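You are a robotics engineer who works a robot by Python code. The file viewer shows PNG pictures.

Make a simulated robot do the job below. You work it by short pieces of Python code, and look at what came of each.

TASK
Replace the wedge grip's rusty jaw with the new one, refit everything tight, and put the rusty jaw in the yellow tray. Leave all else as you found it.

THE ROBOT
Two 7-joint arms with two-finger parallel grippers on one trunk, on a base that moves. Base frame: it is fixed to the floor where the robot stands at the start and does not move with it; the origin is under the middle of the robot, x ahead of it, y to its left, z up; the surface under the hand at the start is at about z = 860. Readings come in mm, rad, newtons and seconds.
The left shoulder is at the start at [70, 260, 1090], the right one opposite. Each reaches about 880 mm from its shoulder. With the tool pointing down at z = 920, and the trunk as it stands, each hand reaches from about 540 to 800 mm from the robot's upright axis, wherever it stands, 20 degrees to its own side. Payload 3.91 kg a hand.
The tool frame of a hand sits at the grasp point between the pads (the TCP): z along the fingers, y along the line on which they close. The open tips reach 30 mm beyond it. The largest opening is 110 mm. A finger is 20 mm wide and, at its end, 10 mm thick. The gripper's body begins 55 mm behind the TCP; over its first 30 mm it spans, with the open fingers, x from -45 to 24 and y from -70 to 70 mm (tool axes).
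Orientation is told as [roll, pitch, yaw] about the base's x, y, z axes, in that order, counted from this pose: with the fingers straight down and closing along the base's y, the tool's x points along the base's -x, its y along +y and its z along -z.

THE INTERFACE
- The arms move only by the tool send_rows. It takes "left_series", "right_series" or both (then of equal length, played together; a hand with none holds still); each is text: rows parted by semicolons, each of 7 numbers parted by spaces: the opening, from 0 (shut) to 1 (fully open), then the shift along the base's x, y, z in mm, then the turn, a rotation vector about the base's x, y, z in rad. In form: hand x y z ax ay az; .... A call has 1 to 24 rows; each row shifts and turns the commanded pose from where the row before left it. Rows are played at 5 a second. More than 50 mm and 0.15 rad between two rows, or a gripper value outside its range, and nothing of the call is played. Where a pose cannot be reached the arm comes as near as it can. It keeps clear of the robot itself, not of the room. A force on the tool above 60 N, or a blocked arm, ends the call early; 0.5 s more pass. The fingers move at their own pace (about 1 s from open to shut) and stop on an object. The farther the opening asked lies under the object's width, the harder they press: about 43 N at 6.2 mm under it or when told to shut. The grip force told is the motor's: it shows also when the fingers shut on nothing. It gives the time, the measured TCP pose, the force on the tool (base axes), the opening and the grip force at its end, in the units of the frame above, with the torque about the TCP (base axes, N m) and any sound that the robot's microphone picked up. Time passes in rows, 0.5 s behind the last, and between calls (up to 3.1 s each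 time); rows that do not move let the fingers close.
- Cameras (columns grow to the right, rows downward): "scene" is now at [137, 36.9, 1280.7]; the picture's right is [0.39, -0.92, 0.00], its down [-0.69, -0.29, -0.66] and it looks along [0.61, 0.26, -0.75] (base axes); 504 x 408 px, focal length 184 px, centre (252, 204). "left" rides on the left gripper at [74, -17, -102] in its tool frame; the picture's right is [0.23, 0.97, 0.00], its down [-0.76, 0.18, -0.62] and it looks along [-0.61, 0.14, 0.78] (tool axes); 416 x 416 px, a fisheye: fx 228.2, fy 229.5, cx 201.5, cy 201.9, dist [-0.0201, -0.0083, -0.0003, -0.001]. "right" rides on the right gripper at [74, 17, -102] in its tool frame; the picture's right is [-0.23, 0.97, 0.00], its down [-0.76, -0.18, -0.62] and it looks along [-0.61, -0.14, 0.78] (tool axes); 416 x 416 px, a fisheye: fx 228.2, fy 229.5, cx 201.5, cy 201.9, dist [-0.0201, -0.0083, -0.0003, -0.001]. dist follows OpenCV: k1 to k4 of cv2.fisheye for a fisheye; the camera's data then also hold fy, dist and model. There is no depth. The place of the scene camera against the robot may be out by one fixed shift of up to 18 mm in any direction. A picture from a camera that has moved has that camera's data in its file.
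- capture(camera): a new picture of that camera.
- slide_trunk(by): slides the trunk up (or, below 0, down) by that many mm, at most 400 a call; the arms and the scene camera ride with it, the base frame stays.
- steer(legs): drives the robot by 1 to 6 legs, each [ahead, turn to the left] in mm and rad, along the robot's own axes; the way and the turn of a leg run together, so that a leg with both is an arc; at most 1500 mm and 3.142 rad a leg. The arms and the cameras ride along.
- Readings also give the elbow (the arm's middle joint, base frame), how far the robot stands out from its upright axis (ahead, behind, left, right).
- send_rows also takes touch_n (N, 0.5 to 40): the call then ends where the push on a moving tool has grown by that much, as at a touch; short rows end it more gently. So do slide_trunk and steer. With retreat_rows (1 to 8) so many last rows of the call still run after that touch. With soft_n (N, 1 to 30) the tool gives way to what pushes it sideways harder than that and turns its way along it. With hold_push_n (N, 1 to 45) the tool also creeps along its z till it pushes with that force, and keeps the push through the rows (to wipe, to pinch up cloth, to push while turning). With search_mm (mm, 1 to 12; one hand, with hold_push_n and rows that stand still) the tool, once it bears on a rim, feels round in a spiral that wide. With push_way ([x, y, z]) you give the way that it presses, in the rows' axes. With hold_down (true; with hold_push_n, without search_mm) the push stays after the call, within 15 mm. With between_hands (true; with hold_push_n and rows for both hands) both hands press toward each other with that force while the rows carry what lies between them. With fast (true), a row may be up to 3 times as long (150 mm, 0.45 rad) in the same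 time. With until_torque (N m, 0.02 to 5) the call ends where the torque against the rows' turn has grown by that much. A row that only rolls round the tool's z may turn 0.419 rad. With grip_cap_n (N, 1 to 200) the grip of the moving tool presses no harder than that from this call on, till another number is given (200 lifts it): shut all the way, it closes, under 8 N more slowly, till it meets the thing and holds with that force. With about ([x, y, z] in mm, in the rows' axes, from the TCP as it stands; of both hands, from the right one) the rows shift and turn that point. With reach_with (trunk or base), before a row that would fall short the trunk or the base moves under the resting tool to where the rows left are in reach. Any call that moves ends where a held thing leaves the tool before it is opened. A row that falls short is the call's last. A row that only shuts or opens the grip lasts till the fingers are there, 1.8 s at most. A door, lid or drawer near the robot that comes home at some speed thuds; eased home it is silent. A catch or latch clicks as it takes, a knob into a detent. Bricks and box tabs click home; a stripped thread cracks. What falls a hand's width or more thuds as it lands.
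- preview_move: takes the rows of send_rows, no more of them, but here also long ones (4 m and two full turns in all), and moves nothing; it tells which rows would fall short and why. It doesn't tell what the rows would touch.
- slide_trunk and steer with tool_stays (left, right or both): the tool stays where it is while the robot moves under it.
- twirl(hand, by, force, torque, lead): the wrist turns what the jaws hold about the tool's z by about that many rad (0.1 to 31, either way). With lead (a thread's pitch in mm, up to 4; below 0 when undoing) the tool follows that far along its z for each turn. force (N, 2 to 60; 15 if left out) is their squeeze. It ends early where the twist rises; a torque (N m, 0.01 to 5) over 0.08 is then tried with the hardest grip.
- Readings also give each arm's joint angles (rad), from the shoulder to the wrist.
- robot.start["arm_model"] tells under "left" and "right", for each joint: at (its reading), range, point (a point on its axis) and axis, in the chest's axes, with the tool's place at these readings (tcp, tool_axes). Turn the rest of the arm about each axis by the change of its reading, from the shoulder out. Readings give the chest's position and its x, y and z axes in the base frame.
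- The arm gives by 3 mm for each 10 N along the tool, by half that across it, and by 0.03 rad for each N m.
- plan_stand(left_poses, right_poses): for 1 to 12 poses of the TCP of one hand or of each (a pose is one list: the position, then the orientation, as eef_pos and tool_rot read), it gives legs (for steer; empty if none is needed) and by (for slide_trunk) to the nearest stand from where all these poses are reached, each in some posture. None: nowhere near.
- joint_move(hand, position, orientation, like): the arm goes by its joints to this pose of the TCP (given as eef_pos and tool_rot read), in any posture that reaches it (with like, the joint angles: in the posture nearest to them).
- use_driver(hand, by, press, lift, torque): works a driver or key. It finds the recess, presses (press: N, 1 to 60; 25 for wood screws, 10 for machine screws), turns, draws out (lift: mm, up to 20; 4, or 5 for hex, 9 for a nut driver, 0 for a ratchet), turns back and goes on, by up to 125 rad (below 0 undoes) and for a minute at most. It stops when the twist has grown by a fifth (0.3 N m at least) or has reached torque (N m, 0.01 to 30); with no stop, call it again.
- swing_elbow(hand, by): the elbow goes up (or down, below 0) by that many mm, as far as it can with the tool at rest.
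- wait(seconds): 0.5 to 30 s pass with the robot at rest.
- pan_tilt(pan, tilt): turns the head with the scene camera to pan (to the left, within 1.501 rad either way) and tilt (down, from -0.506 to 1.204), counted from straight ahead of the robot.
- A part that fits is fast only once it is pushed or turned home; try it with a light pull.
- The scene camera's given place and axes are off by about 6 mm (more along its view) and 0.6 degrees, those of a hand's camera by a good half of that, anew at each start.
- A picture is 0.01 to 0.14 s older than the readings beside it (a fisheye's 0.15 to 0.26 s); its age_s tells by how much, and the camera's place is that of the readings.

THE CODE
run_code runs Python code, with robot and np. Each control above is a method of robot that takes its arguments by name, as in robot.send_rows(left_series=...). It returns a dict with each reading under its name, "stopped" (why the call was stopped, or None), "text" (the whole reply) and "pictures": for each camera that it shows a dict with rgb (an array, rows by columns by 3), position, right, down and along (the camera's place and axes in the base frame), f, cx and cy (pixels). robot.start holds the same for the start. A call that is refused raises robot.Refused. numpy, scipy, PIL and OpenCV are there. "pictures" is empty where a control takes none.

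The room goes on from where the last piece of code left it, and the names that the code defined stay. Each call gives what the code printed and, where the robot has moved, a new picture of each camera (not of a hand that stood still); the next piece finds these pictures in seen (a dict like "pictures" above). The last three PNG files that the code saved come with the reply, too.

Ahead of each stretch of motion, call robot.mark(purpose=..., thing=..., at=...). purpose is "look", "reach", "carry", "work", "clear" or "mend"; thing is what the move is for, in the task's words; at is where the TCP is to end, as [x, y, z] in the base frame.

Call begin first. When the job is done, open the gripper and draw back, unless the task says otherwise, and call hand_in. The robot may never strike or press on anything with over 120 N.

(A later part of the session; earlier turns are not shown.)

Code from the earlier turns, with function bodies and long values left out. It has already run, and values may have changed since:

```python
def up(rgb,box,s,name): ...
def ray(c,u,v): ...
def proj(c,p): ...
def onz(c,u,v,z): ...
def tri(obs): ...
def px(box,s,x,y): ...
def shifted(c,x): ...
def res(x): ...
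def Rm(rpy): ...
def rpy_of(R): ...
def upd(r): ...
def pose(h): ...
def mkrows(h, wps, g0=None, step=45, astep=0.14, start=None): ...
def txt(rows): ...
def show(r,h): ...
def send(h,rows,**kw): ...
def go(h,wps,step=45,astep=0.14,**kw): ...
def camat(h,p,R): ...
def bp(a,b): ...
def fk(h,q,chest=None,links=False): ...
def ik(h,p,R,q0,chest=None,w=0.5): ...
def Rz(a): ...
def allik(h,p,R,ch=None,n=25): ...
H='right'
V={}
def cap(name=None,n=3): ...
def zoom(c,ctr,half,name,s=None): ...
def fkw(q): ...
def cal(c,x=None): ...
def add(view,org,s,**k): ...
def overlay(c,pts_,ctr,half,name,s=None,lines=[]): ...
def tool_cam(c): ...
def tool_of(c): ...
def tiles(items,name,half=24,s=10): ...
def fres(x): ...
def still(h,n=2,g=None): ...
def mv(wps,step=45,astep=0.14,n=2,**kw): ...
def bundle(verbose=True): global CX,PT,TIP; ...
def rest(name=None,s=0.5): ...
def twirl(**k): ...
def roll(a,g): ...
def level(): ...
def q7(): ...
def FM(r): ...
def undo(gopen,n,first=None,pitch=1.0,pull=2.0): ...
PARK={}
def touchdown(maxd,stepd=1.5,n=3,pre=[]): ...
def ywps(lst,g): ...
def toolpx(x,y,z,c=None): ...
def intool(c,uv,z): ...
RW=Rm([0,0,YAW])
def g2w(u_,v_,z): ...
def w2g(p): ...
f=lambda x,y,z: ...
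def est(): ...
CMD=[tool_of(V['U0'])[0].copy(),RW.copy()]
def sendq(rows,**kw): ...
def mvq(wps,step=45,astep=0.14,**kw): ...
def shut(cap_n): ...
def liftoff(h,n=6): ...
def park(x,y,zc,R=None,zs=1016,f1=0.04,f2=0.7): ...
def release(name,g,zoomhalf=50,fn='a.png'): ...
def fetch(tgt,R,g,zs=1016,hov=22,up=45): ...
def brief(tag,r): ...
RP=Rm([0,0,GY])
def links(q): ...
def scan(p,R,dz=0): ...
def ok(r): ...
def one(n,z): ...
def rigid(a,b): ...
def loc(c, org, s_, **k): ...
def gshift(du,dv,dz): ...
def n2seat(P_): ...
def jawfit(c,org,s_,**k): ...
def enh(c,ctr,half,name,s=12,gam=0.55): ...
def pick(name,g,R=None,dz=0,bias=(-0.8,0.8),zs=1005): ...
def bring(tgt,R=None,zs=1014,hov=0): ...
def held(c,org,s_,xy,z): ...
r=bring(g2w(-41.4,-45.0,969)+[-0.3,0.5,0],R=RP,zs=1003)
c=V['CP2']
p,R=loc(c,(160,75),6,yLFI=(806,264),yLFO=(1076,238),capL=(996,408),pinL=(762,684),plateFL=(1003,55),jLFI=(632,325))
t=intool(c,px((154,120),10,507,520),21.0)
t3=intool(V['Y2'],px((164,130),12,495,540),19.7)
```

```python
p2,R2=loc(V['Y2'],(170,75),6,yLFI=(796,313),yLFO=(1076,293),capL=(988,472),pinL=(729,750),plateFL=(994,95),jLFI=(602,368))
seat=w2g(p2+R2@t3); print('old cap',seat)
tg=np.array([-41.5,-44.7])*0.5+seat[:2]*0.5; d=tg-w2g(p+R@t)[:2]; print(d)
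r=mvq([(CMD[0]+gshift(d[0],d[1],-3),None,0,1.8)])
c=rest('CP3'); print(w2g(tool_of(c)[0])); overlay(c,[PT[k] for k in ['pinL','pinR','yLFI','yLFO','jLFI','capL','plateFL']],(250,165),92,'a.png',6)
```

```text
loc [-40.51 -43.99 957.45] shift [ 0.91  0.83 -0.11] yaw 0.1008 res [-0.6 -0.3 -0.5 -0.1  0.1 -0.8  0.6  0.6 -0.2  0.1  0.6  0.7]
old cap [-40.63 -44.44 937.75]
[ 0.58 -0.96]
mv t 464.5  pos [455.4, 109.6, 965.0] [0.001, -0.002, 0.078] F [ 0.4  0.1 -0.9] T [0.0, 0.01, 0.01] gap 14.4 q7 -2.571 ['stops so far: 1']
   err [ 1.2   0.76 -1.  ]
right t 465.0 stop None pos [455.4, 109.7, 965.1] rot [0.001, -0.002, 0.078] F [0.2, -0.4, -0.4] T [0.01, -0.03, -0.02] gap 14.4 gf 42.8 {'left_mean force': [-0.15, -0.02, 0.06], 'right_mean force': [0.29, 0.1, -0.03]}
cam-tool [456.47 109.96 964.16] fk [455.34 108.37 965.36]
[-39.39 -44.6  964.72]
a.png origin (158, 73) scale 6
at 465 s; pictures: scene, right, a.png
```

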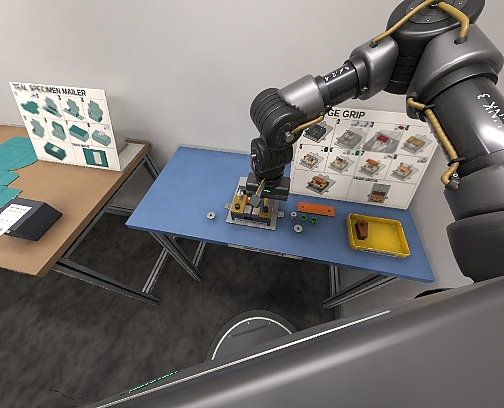

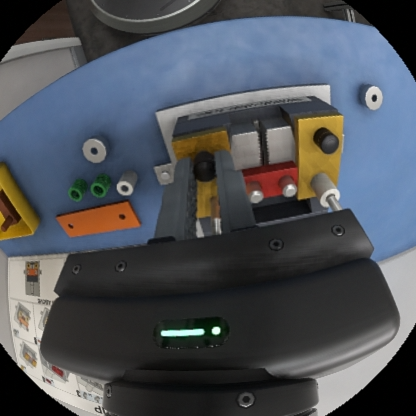

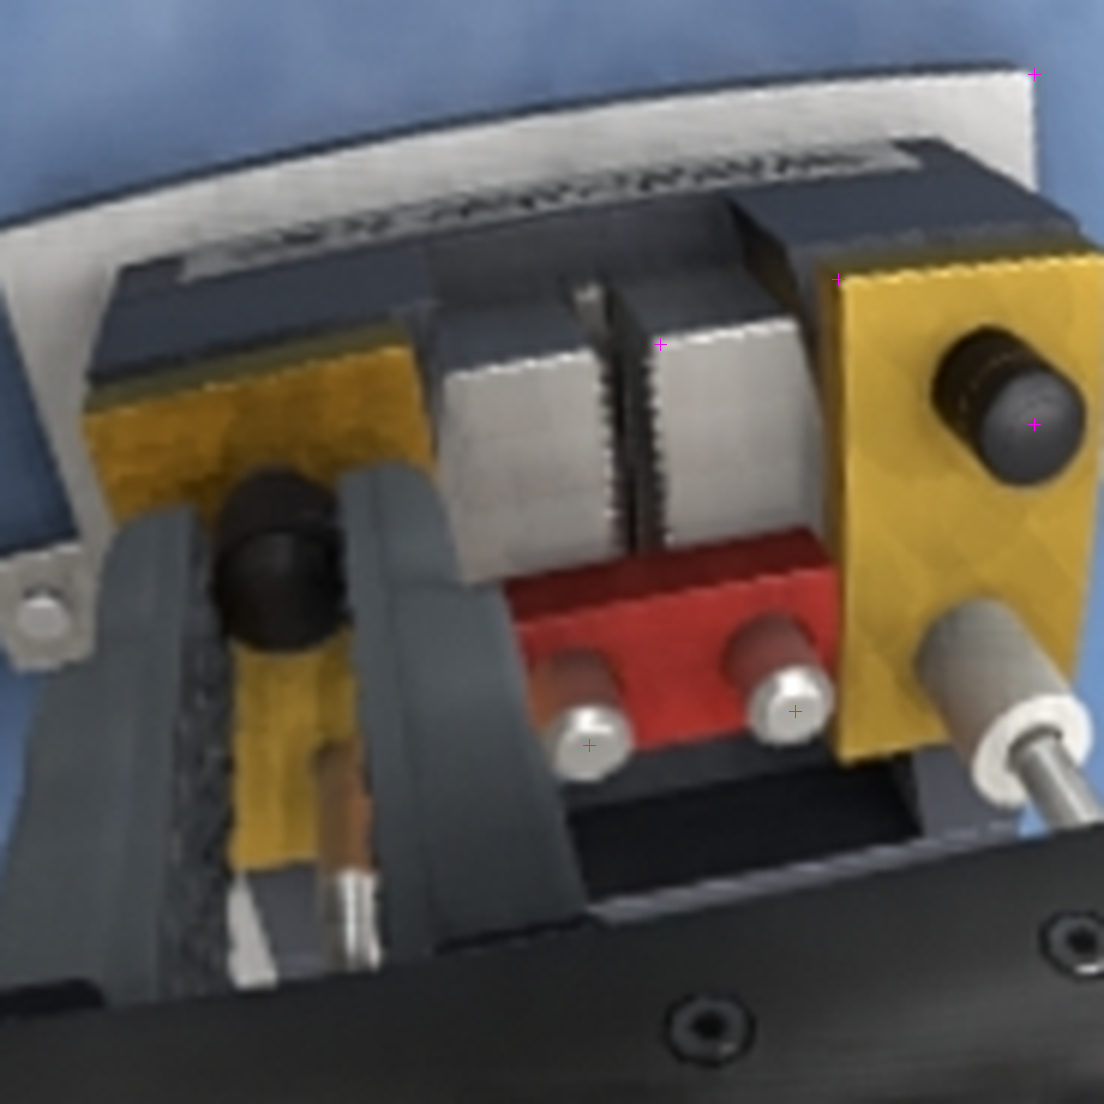

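```python
robot.mark(purpose='work',thing='right black cap',at=list(g2w(-39.6,-44.5,955.5)))
r=sendq([[0,0,0,-0.8,0,0,0]]*20,touch_n=8); brief('push',r)
c=rest('CP4'); print(w2g(tool_of(c)[0])); zoom(c,(204,165),40,'a.png')
```

```text
push t 468.4 stopped in row 14 (right hand): the force on the tool change pos [454.5, 108.9, 956.6] [0.001, -0.004, 0.078] F [ 1.2 -1.4 -3. ] T [0.03, -0.04, -0.02] gap 14.4 q7 -2.573 ['heard: snap', 'stops so far: 1']
right t 468.9 stop None pos [454.5, 108.8, 956.6] rot [0.001, -0.004, 0.078] F [1.9, -1.1, -1.5] T [-0.06, -0.04, -0.02] gap 14.4 gf 42.8 {'left_mean force': [-0.01, -0.31, 0.13], 'right_mean force': [1.26, -1.18, -2.15]}
cam-tool [455.04 109.17 956.34] fk [455.27 107.75 957.49]
[-40.56 -45.37 956.5 ]
a.png origin (164, 125) scale 12
at 469 s; pictures: scene, right, a.png
```

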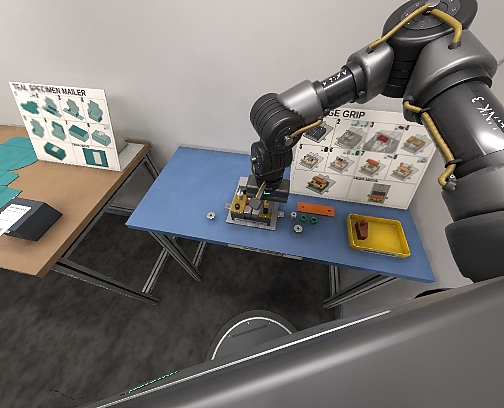

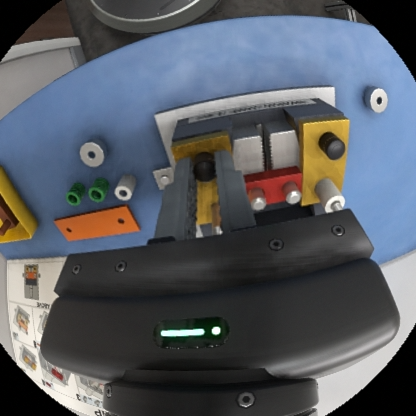

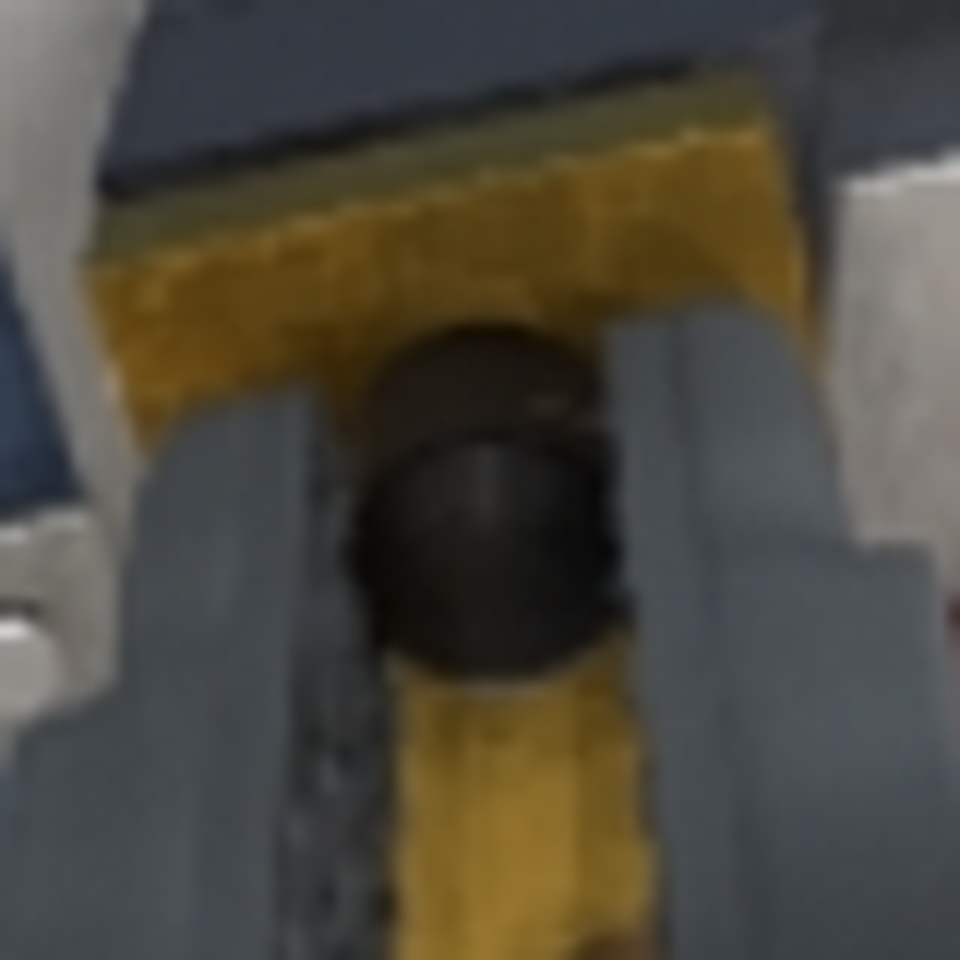

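```python
r=sendq([[0,0.2,-0.2,-1.3,0,0,0]]*4+still(H,3,0)); brief('press',r)
r=sendq([[0,0,0,3.5,0,0,0]]+still(H,3,0)); brief('ease',r)
```

```text
press t 470.4  pos [454.5, 108.8, 956.6] [0.001, -0.005, 0.078] F [ 1.52 -1.52 11.85] T [-0.04, 0.03, -0.02] gap 14.4 q7 -2.576 ['stops so far: 1']
ease t 471.3  pos [454.6, 108.9, 956.5] [0.001, -0.004, 0.078] F [ 0.44 -1.46  2.82] T [-0.06, -0.02, 0.02] gap 14.4 q7 -2.574 ['stops so far: 1']
at 471 s; pictures: scene
```

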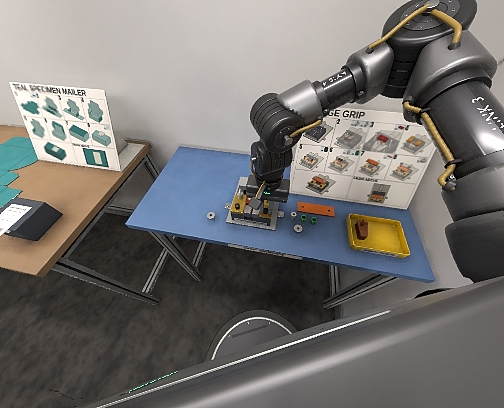

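```python
robot.mark(purpose='clear',thing='right black cap',at=[455,109,1003])
r=sendq([[0.24,0,0,0,0,0,0]])
r=mvq([(CMD[0]+[0,0,18],None,0.24,18),(CMD[0]+[0,0,48],Rm([0,0,-0.15]),0.26,22)])
c=rest('CP5'); overlay(c,[PT[k] for k in ['capR','capL','yRFI','yRFO']],(230,135),70,'b.png',7)
robot.mark(purpose='reach',thing='right spacer',at=list(PARK['spc'][2]))
r=pick('spc',0.26,bias=(-0.8,0.3),dz=0,zs=1003)
c=rest('SP0'); zoom(c,(204,170),50,'a.png')
```

```text
mv t 473.5  pos [454.6, 108.7, 1002.7] [0.004, -0.004, -0.15] F [0.8 0.3 0. ] T [0.0, 0.03, 0.01] gap 33.5 q7 -2.332 ['stops so far: 1']
   err [-0.4   0.66 -0.2 ]
right t 474.0 stop None pos [454.7, 108.8, 1002.5] rot [0.004, -0.004, -0.15] F [-0.5, -0.3, 0.5] T [-0.04, 0.0, -0.01] gap 28.6 gf 0.1 {'left_mean force': [0.08, -0.17, -0.24], 'right_mean force': [0.06, -0.07, 0.1]}
cam-tool [ 455.82  109.59 1001.52] fk [ 455.18  107.98 1003.02]
b.png origin (160, 65) scale 7
mv t 477.7  pos [496.2, 18.8, 895.4] [-0.003, -0.006, -1.496] F [-0.7 -0.6  0.1] T [0.01, -0.01, 0.01] gap 28.6 q7 -1.225 ['stops so far: 1']
   err [0.82 0.5  0.37]
right t 478.2 stop None pos [496.4, 19.0, 895.3] rot [-0.001, -0.006, -1.496] F [-0.9, -0.6, -0.2] T [0.0, -0.04, -0.01] gap 28.6 gf 0.1 {'left_mean force': [-0.24, -0.28, -0.21], 'right_mean force': [-0.13, -0.09, -0.13]}
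cam-tool [496.4   19.73 894.1 ] fk [495.87  17.48 895.05]
a.png origin (154, 120) scale 10
at 478 s; pictures: scene, right, b.png, a.png
```

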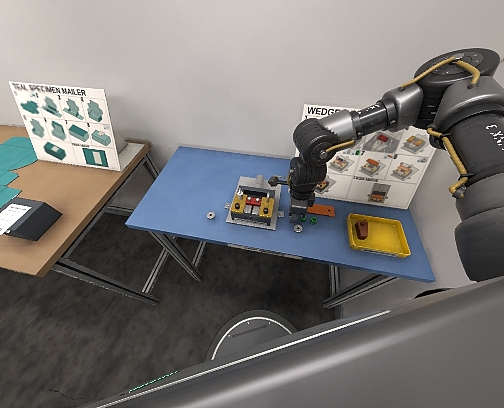

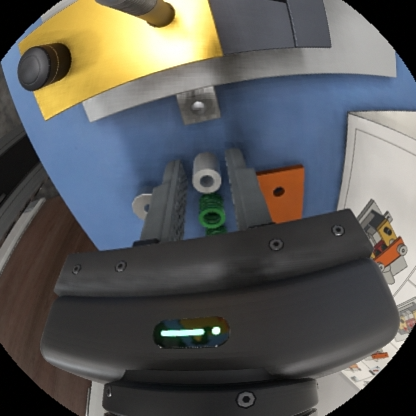

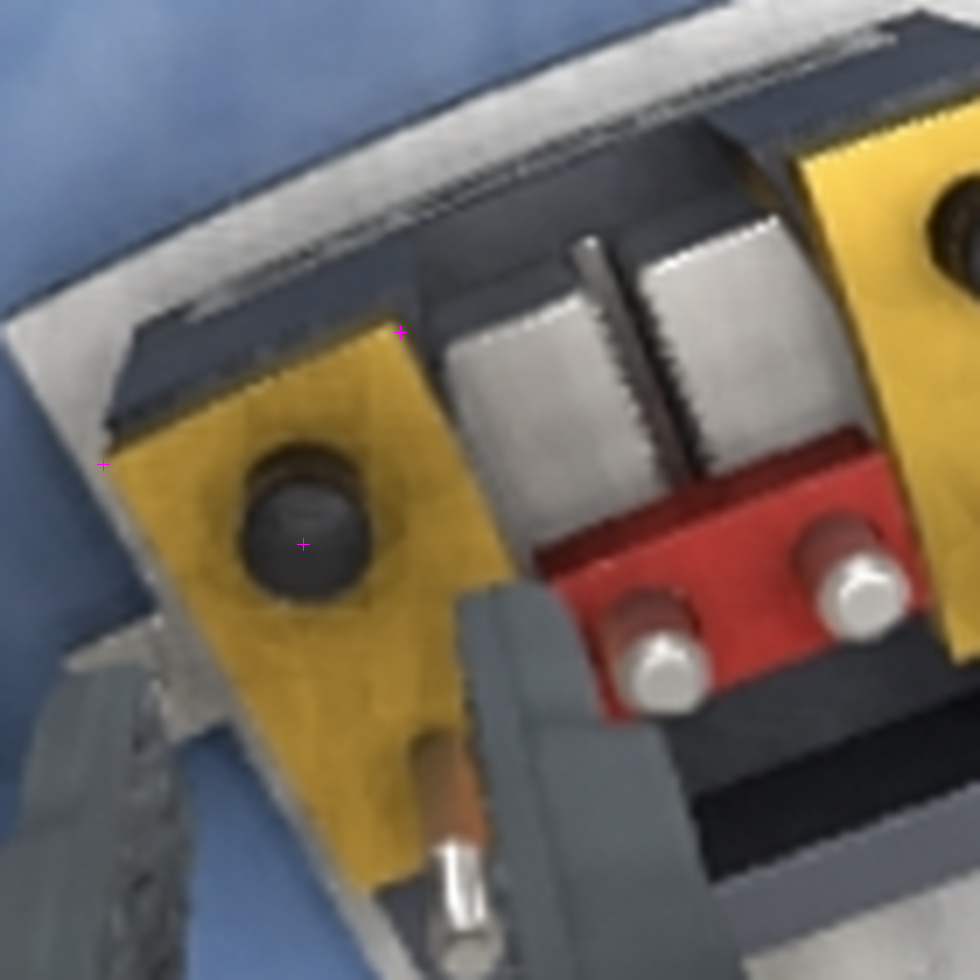

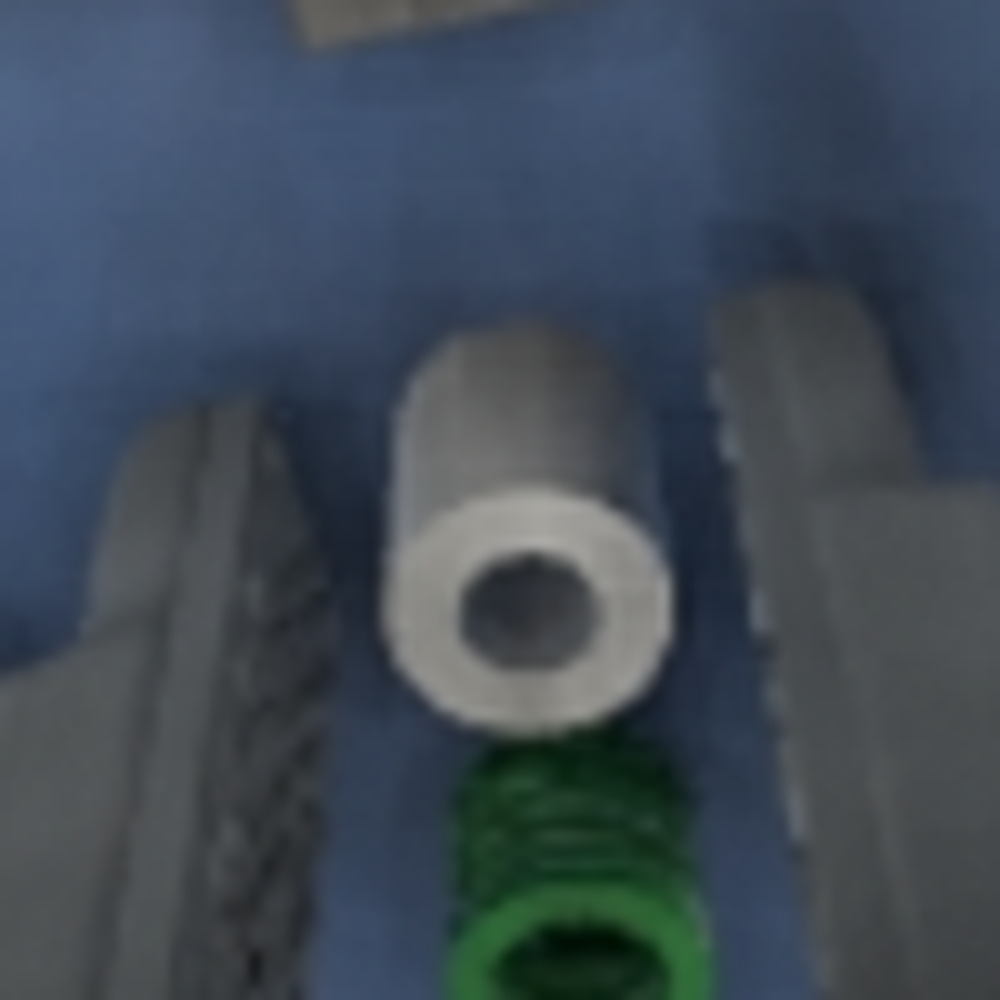

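```python
zoom(V['SP0'],(204,170),50,'a.png',10)
zoom(V['X2'],(204,170),64,'b.png',8)
zoom(V['X1'],(204,170),64,'c.png',8)
```

```text
a.png origin (154, 120) scale 10
b.png origin (140, 106) scale 8
c.png origin (140, 106) scale 8
at 478 s; pictures: a.png, b.png, c.png
```

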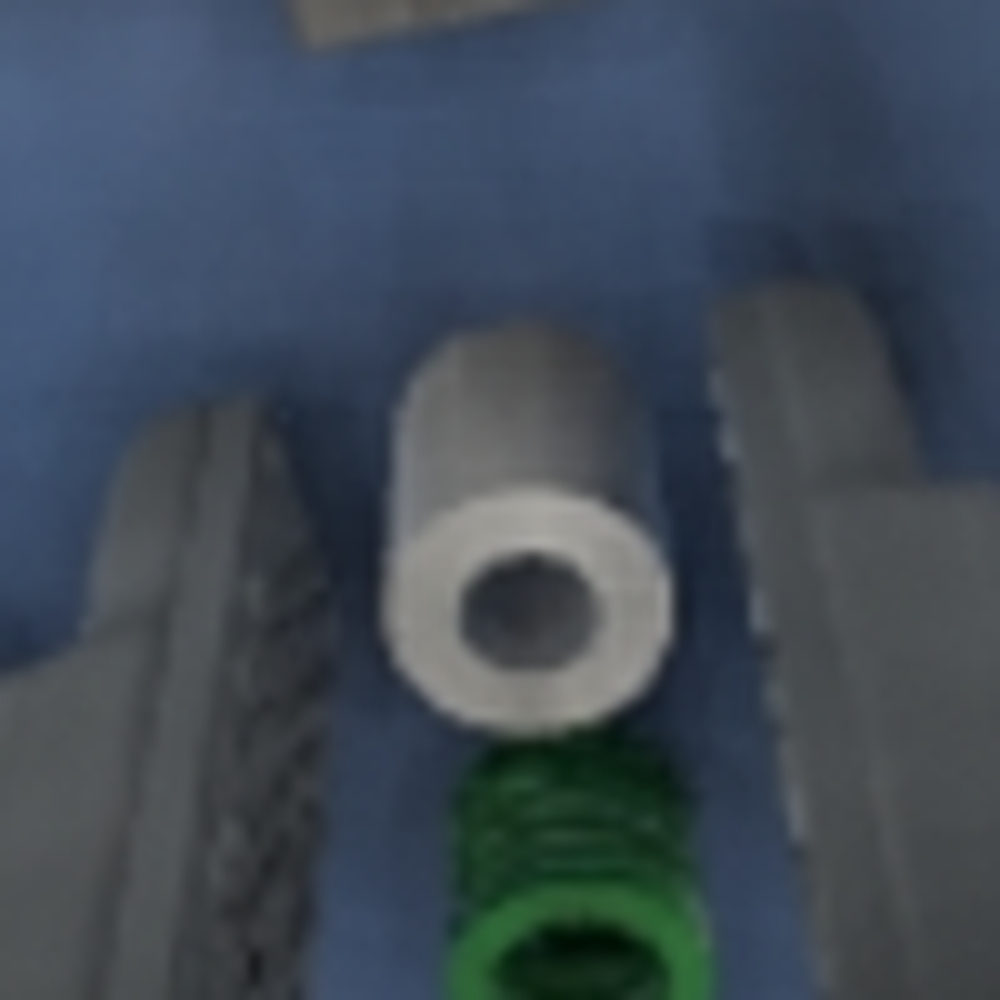

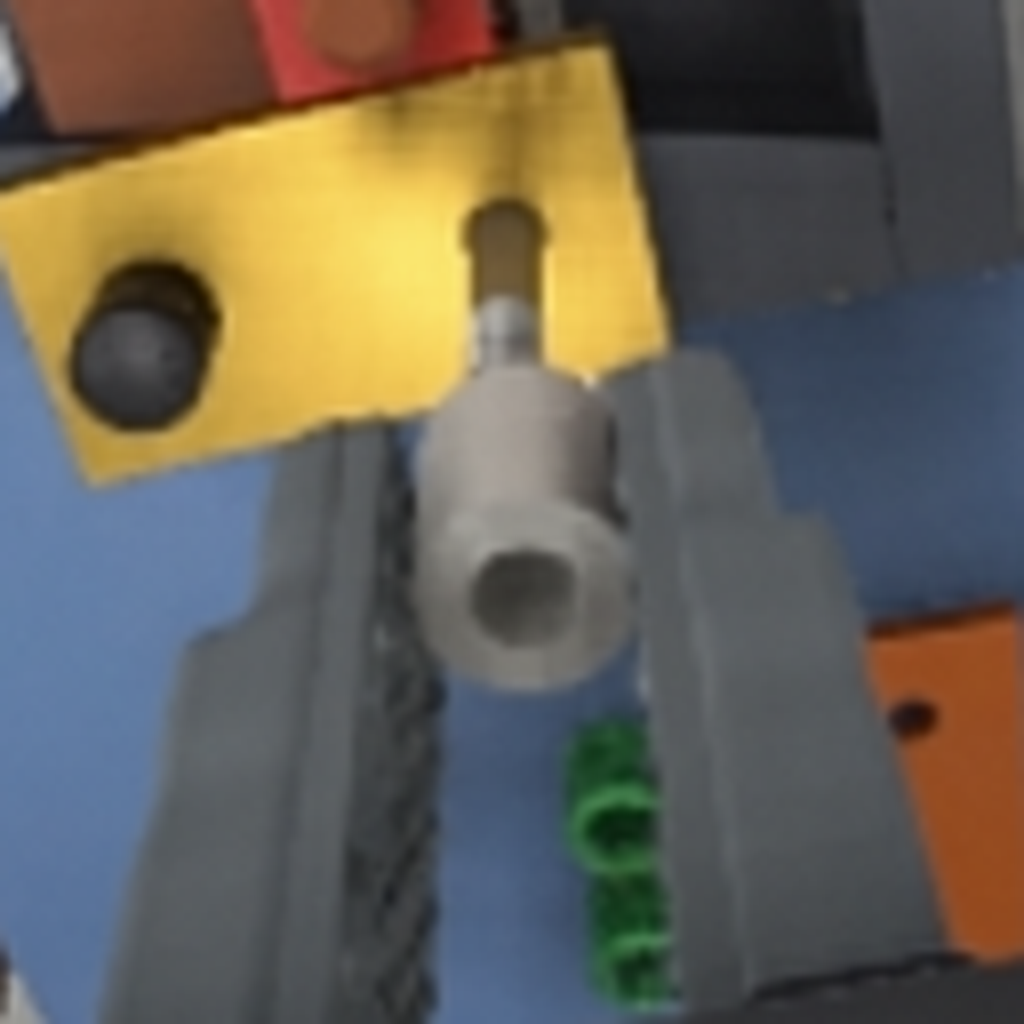

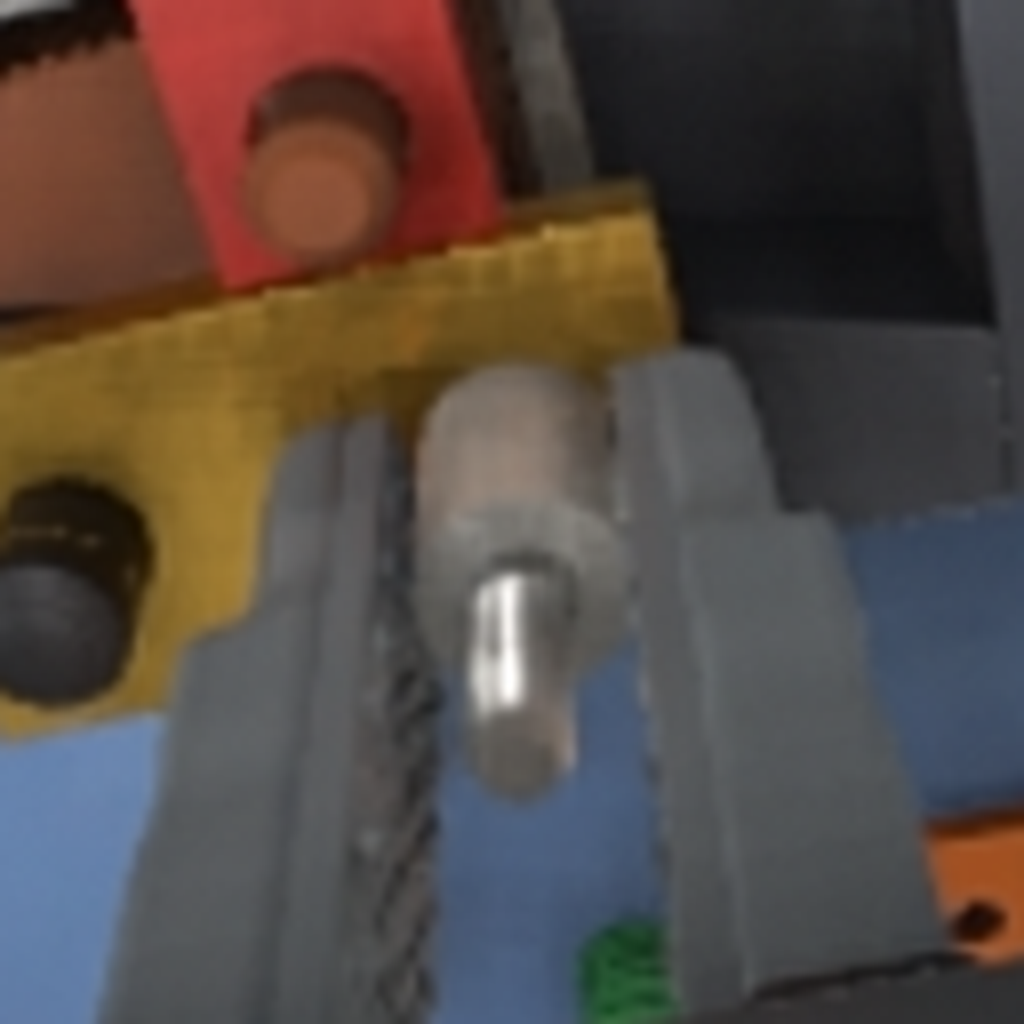

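```python
tg=g2w(-0.2,-46.0,1007)
robot.mark(purpose="carry",thing="right grey spacer",at=g2w(-0.2,-46,958.3).tolist())
shut(18)
r=bring(tg)
c=rest('SP1'); zoom(c,(204,150),64,'a.png',8); zoom(V['X2'],(204,150),64,'b.png',8); print(V['X2']['tcp'],w2g(V['X2']['tcp']),w2g(c['tcp']))
```

```text
shut t 479.8  pos [495.7, 19.0, 895.1] [-0.001, -0.006, -1.498] F [ 0.07 -0.01  0.12] T [0.01, -0.02, 0.02] gap 17.1 q7 -1.223 ['stops so far: 1']
   grip 15.8
mv t 481.9  pos [493.3, 113.2, 1007.4] [-0.003, -0.006, -1.496] F [ 0.5 -0.1 -0.6] T [-0.01, 0.0, 0.0] gap 17.1 q7 -1.134 ['stops so far: 1']
   err [-1.71  1.86  0.4 ]
right t 482.4 stop None pos [493.5, 113.1, 1007.1] rot [-0.003, -0.006, -1.498] F [0.6, -0.4, -0.5] T [-0.03, 0.02, 0.0] gap 17.1 gf 15.4 {'left_mean force': [-0.02, -0.02, -0.16], 'right_mean force': [0.62, 0.46, 0.1]}
cam-tool [ 494.97  112.78 1006.29] fk [ 494.81  111.95 1007.92]
a.png origin (140, 86) scale 8
b.png origin (140, 86) scale 8
[ 496.6  112.  1012.2] [   1.43  -45.46 1012.2 ] [  -1.57  -44.13 1007.1 ]
at 482 s; pictures: scene, right, a.png, b.png
```

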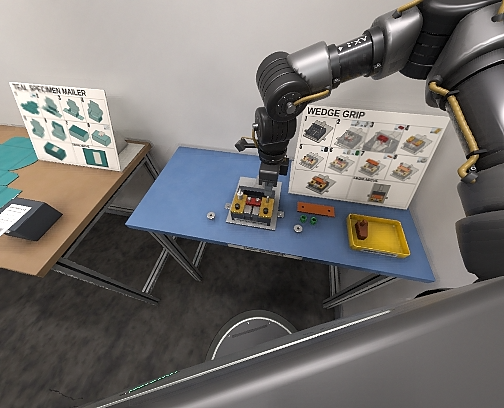

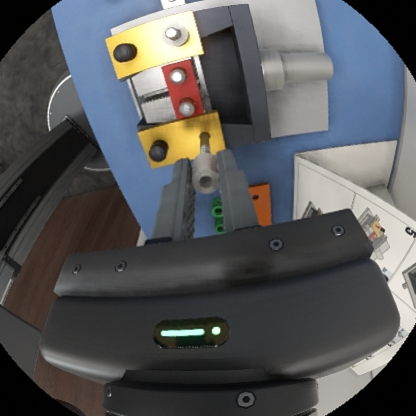

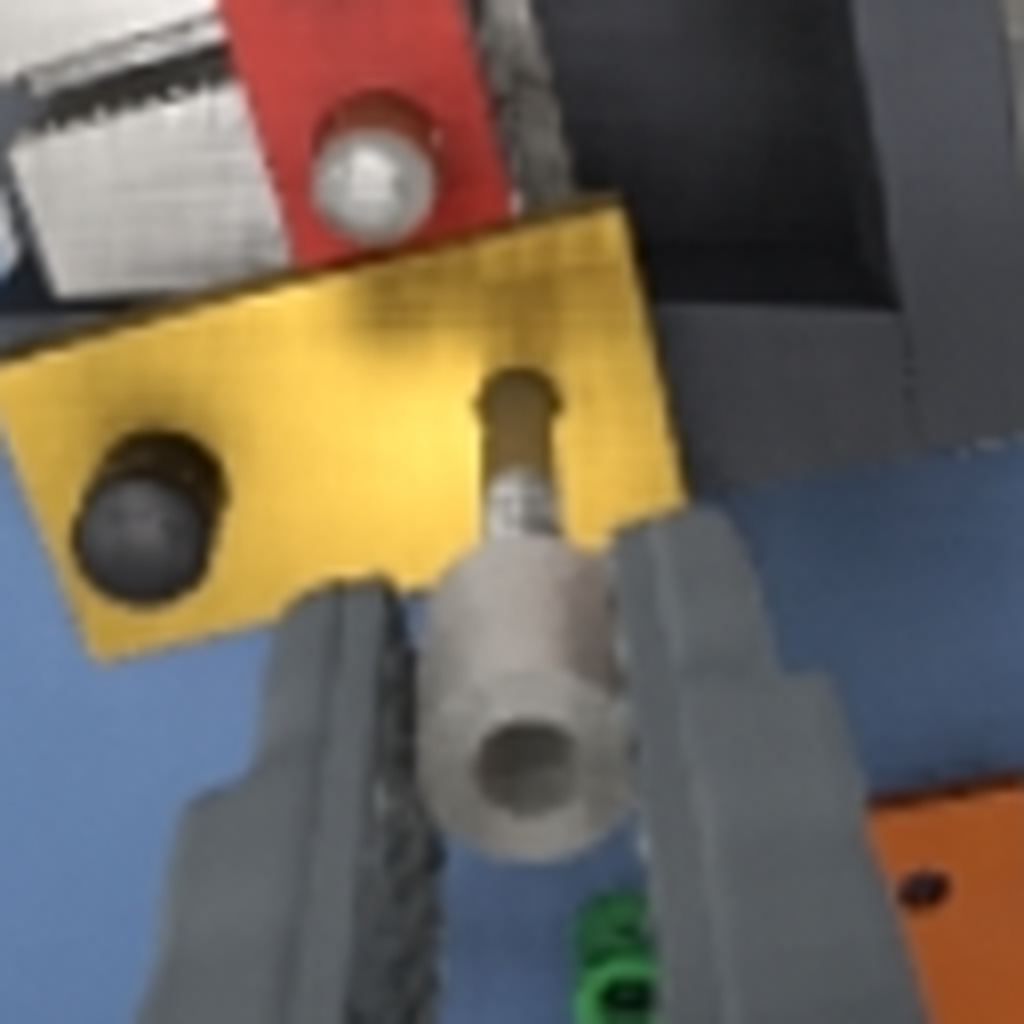

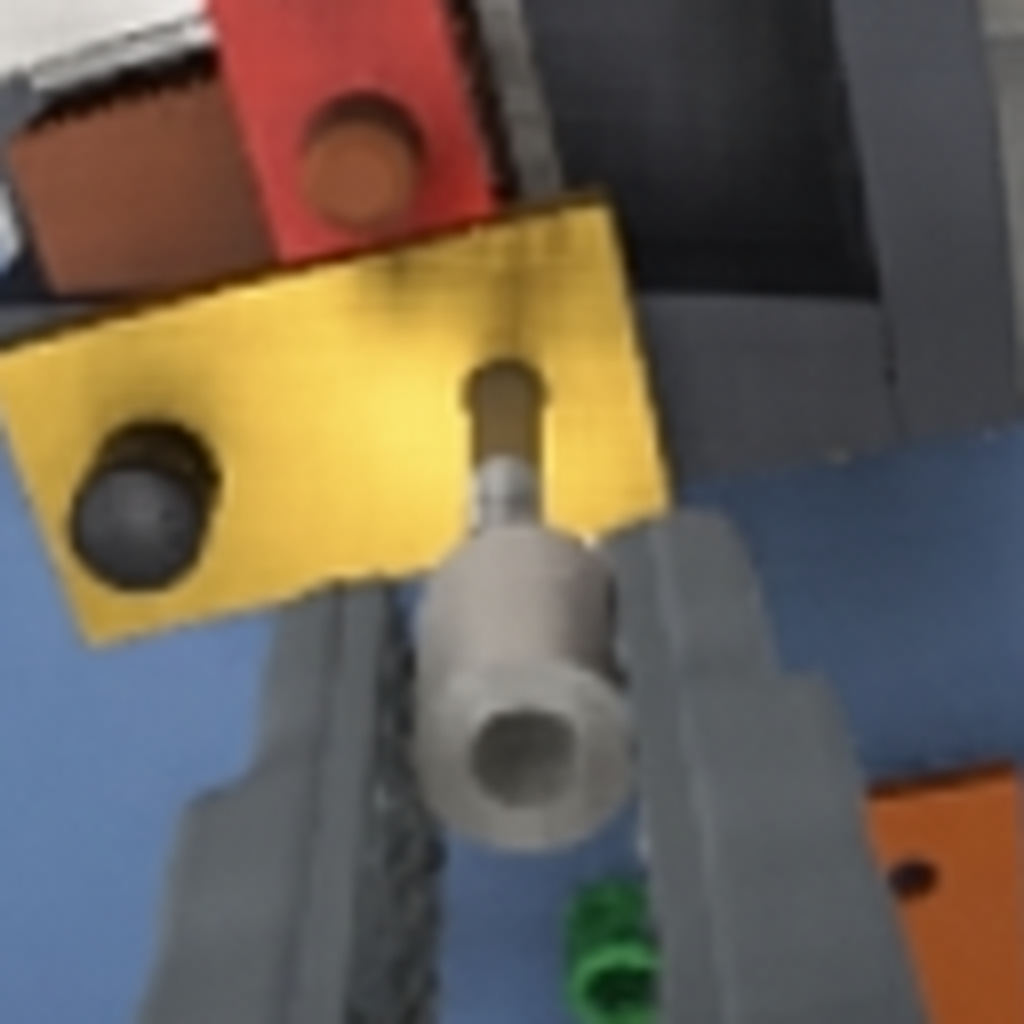

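```python
c=V['SP1']
overlay(c,[PT[k] for k in ['nutL','capL','capR','yLFI','yLFO','yLBI','yLBO','yRFI','yRFO','yRBI','yRBO','pinL','pinR','nutR']],(165,95),80,'a.png',7)
overlay(V['X2'],[PT[k] for k in ['nutL','capL','capR','yLFI','yLFO','yLBI','yLBO','yRFI','yRFO','yRBI','yRBO','pinL','pinR','nutR']],(165,95),80,'b.png',7)
print(held(c,(140,86),8,(526,768),13.2)); print(held(V['X2'],(140,86),8,(522,757),13.5)); print(held(V['X1'],(140,86),8,(522,757),13.5))
```

```text
a.png origin (85, 15) scale 7
b.png origin (85, 15) scale 7
(array([-0.8 , -0.31, 13.2 ]), array([ -1.34, -45.18, 993.58]))
(array([ 0.06, -0.43, 13.5 ]), array([  0.69, -45.25, 998.35]))
(array([ 0.06, -0.43, 13.5 ]), array([ -0.54, -46.03, 945.14]))
at 482 s; pictures: a.png, b.png
```

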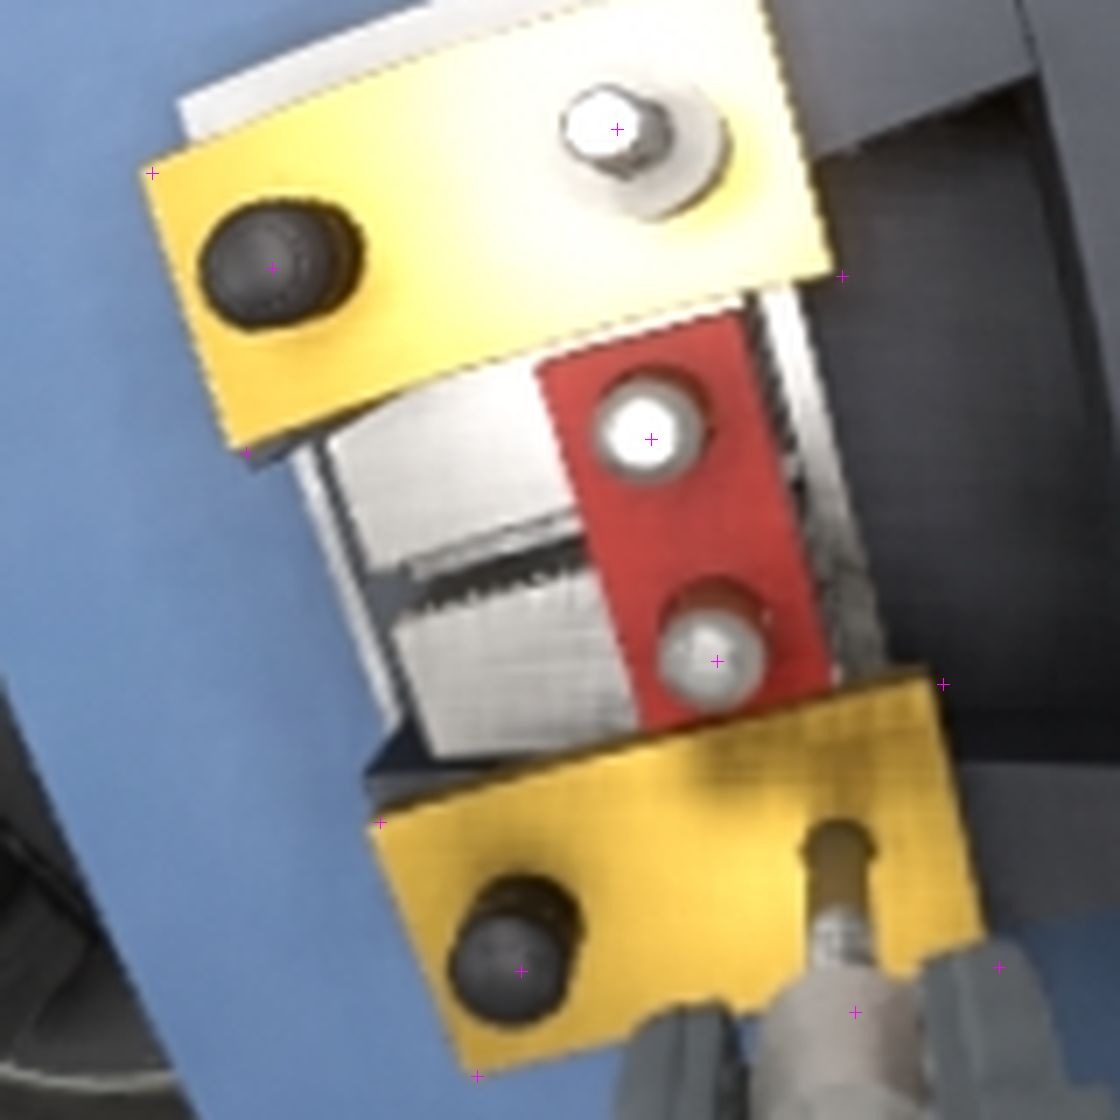

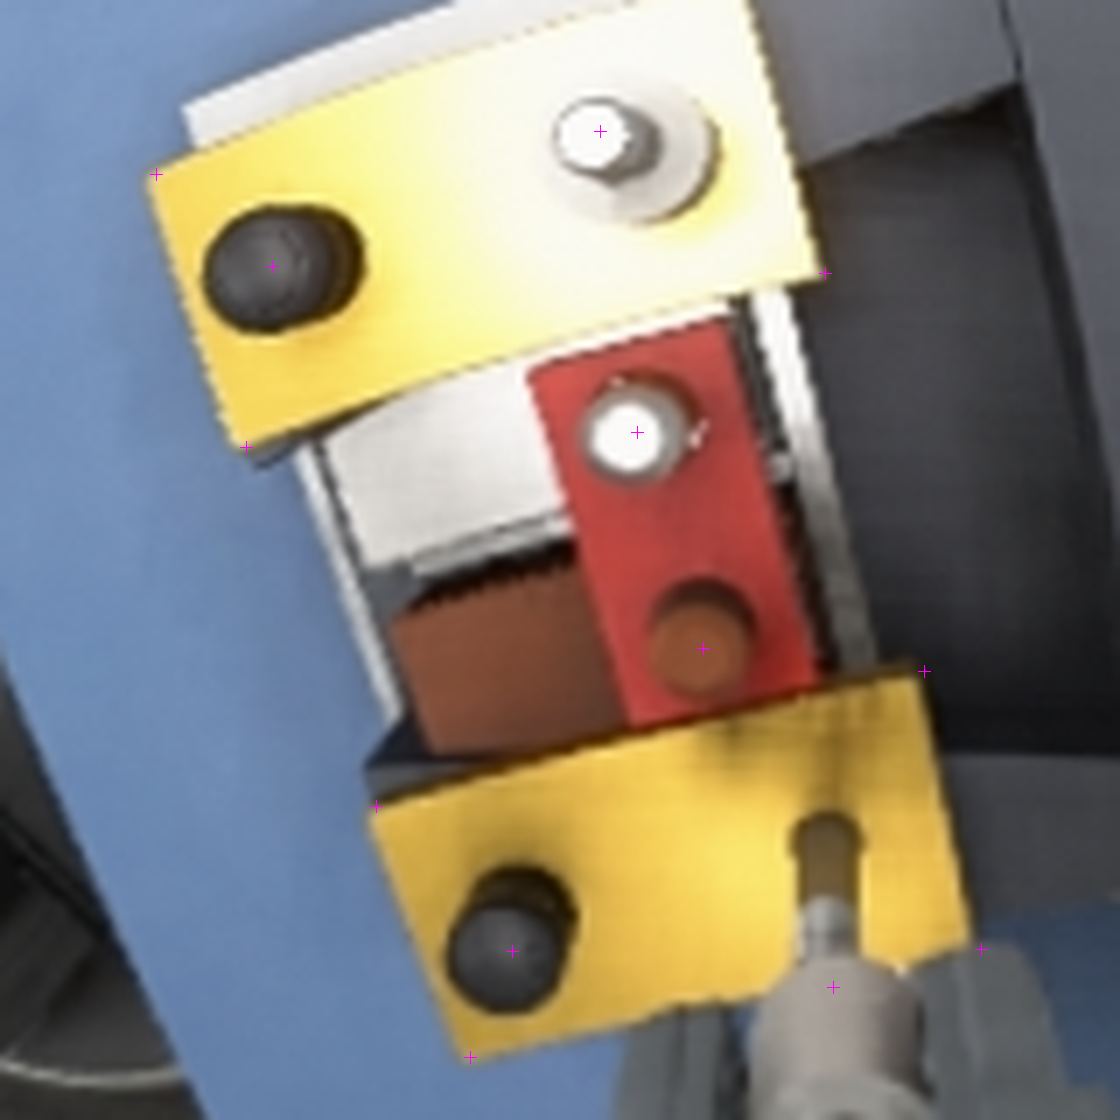

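```python
c=V['SP1']
loc(c,(85,15),7,nutL=(601,126),capL=(262,268),capR=(511,966),yLFO=(140,172),yLFI=(235,450),yLBI=(834,272),pinL=(646,432))
print(held(c,(140,86),8,(526,768),13.2))
p,R=tool_of(c); print('bottom',w2g(p+R@np.array([-0.8,-0.31,35.4])))
c=V['X2']
loc(c,(85,15),7,nutL=(592,136),capL=(266,270),capR=(504,956),yLFO=(146,178),yLFI=(237,452),yLBI=(820,275),pinL=(632,436))
print(held(c,(140,86),8,(522,757),13.5))
print(w2g(PT['nutR']),w2g(PT['nutL']))
```

```text
loc [  -0.07  -45.07 1006.73] shift [ 0.99 -0.69 -0.05] yaw -1.4977 res [ 0.3 -0.3  0.1 -0.3  0.1  0.3  0.4 -0.1  0.2  0.1 -0.2 -0.  -0.8  0.5]
(array([-0.8 , -0.31, 13.2 ]), array([ -0.41, -45.95, 993.53]))
bottom [ -0.46 -46.1  971.33]
loc [   2.    -45.13 1011.47] shift [ 0.79  0.22 -0.38] yaw -1.4965 res [-0.1 -0.2 -0.2  0.1  0.2 -0.1  0.4  0.   0.4 -0.1 -0.2  0.2 -0.2 -0. ]
(array([ 0.06, -0.43, 13.5 ]), array([  1.5 , -45.1 , 997.97]))
[ -0.03 -45.34 964.86] [  0.03  45.34 965.46]
at 482 s; pictures: none, as the robot has not moved
```

```python
d=gshift(0.1,1.1,-3)
r=sendq([[0,*d,0,0,0]]+still(H,1,0)); brief('corr',r)
r=sendq([[0,0,0,-1.2,0,0,0]]*10,touch_n=4); brief('dn',r); print(w2g(np.array(r['right_eef_pos'])))
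```

```text
corr t 483.0  pos [493.8, 112.0, 1003.6] [-0.003, -0.008, -1.498] F [ 0.4  1.  -0.3] T [-0.03, 0.01, 0.01] gap 17.1 q7 -1.136 ['stops so far: 1']
dn t 485.5  pos [494.9, 112.4, 994.1] [-0.003, -0.006, -1.498] F [-0.1  0.6 -0.3] T [-0.03, 0.03, 0.0] gap 17.1 q7 -1.138 ['stops so far: 1']
[ -0.23 -44.93 994.1 ]
at 486 s; pictures: scene, right
```

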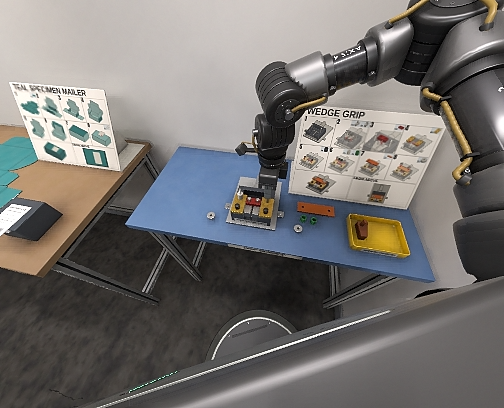

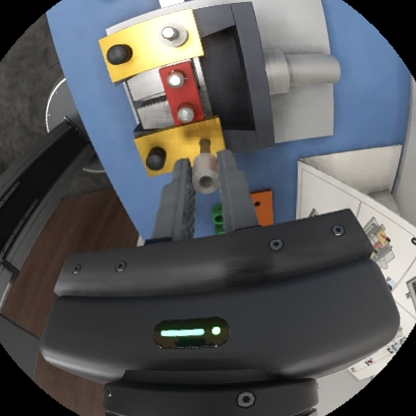

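```python
print(CMD[0])
r=sendq([[0,0,0,-2.5,0,0,0]]*12+[[0,0,0,-1.2,0,0,0]]*6,touch_n=4); brief('dn',r); print(w2g(np.array(r['right_eef_pos'])))
```

```text
[495.03 112.44 992.  ]
dn t 489.7 stopped in row 18 (right hand): the force on the tool change pos [495.8, 111.7, 958.8] [-0.001, -0.006, -1.498] F [ 0.   0.  -0.1] T [-0.02, 0.02, 0.0] gap 17.1 q7 -1.15 ['stops so far: 1']
[  0.61 -45.7  958.8 ]
at 490 s; pictures: scene, right
```

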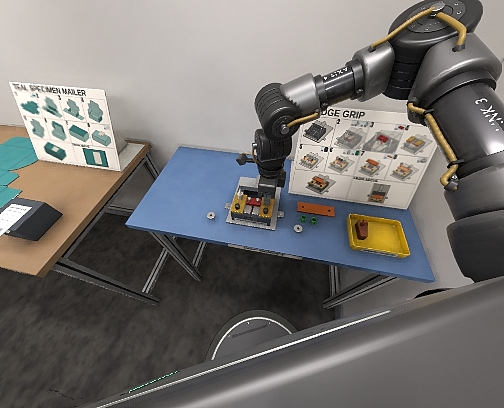

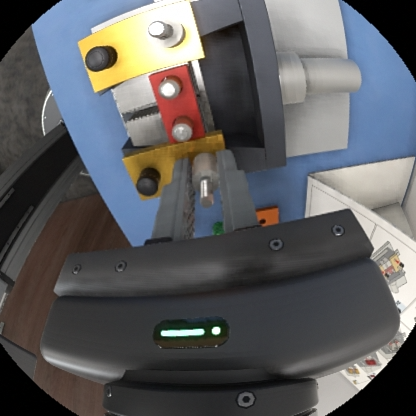

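```python
robot.mark(purpose="clear",thing="right grey spacer",at=[*CMD[0][:2].tolist(),1005])
r=sendq(still(H,2,0.26)); brief('open',r)
robot.mark(purpose="reach",thing="left green spring",at=PARK['sprL'][2].tolist())
r=pick('sprL',0.27,bias=(-0.5,0.3))
c=rest('SL0'); zoom(c,(204,170),50,'a.png',10); zoom(V['pk_sprL'],(204,170),50,'b.png',10);  zoom(V['W1'],(204,170),50,'c.png',10)
```

```text
open t 490.4  pos [495.8, 111.8, 958.6] [-0.001, -0.006, -1.498] F [-0.01  0.07 -0.17] T [0.02, 0.0, 0.0] gap 28.3 q7 -1.15 ['stops so far: 1']
mv t 493.3  pos [494.4, -16.8, 892.2] [0.001, -0.009, -1.496] F [-0.5 -0.8  0.4] T [-0.02, 0.02, -0.01] gap 28.9 q7 -1.246 ['stops so far: 1']
   err [ 0.15 -0.34 -0.23]
right t 493.8 stop None pos [494.2, -16.7, 892.4] rot [0.001, -0.009, -1.496] F [0.0, -0.3, 0.6] T [-0.02, 0.02, 0.04] gap 28.9 gf 0.0 {'left_mean force': [0.04, -0.12, -0.55], 'right_mean force': [0.32, -0.09, 0.33]}
cam-tool [492.81 -14.54 891.55] fk [493.37 -15.18 892.95]
a.png origin (154, 120) scale 10
b.png origin (154, 120) scale 10
c.png origin (154, 120) scale 10
at 494 s; pictures: scene, right, a.png, b.png, c.png
```

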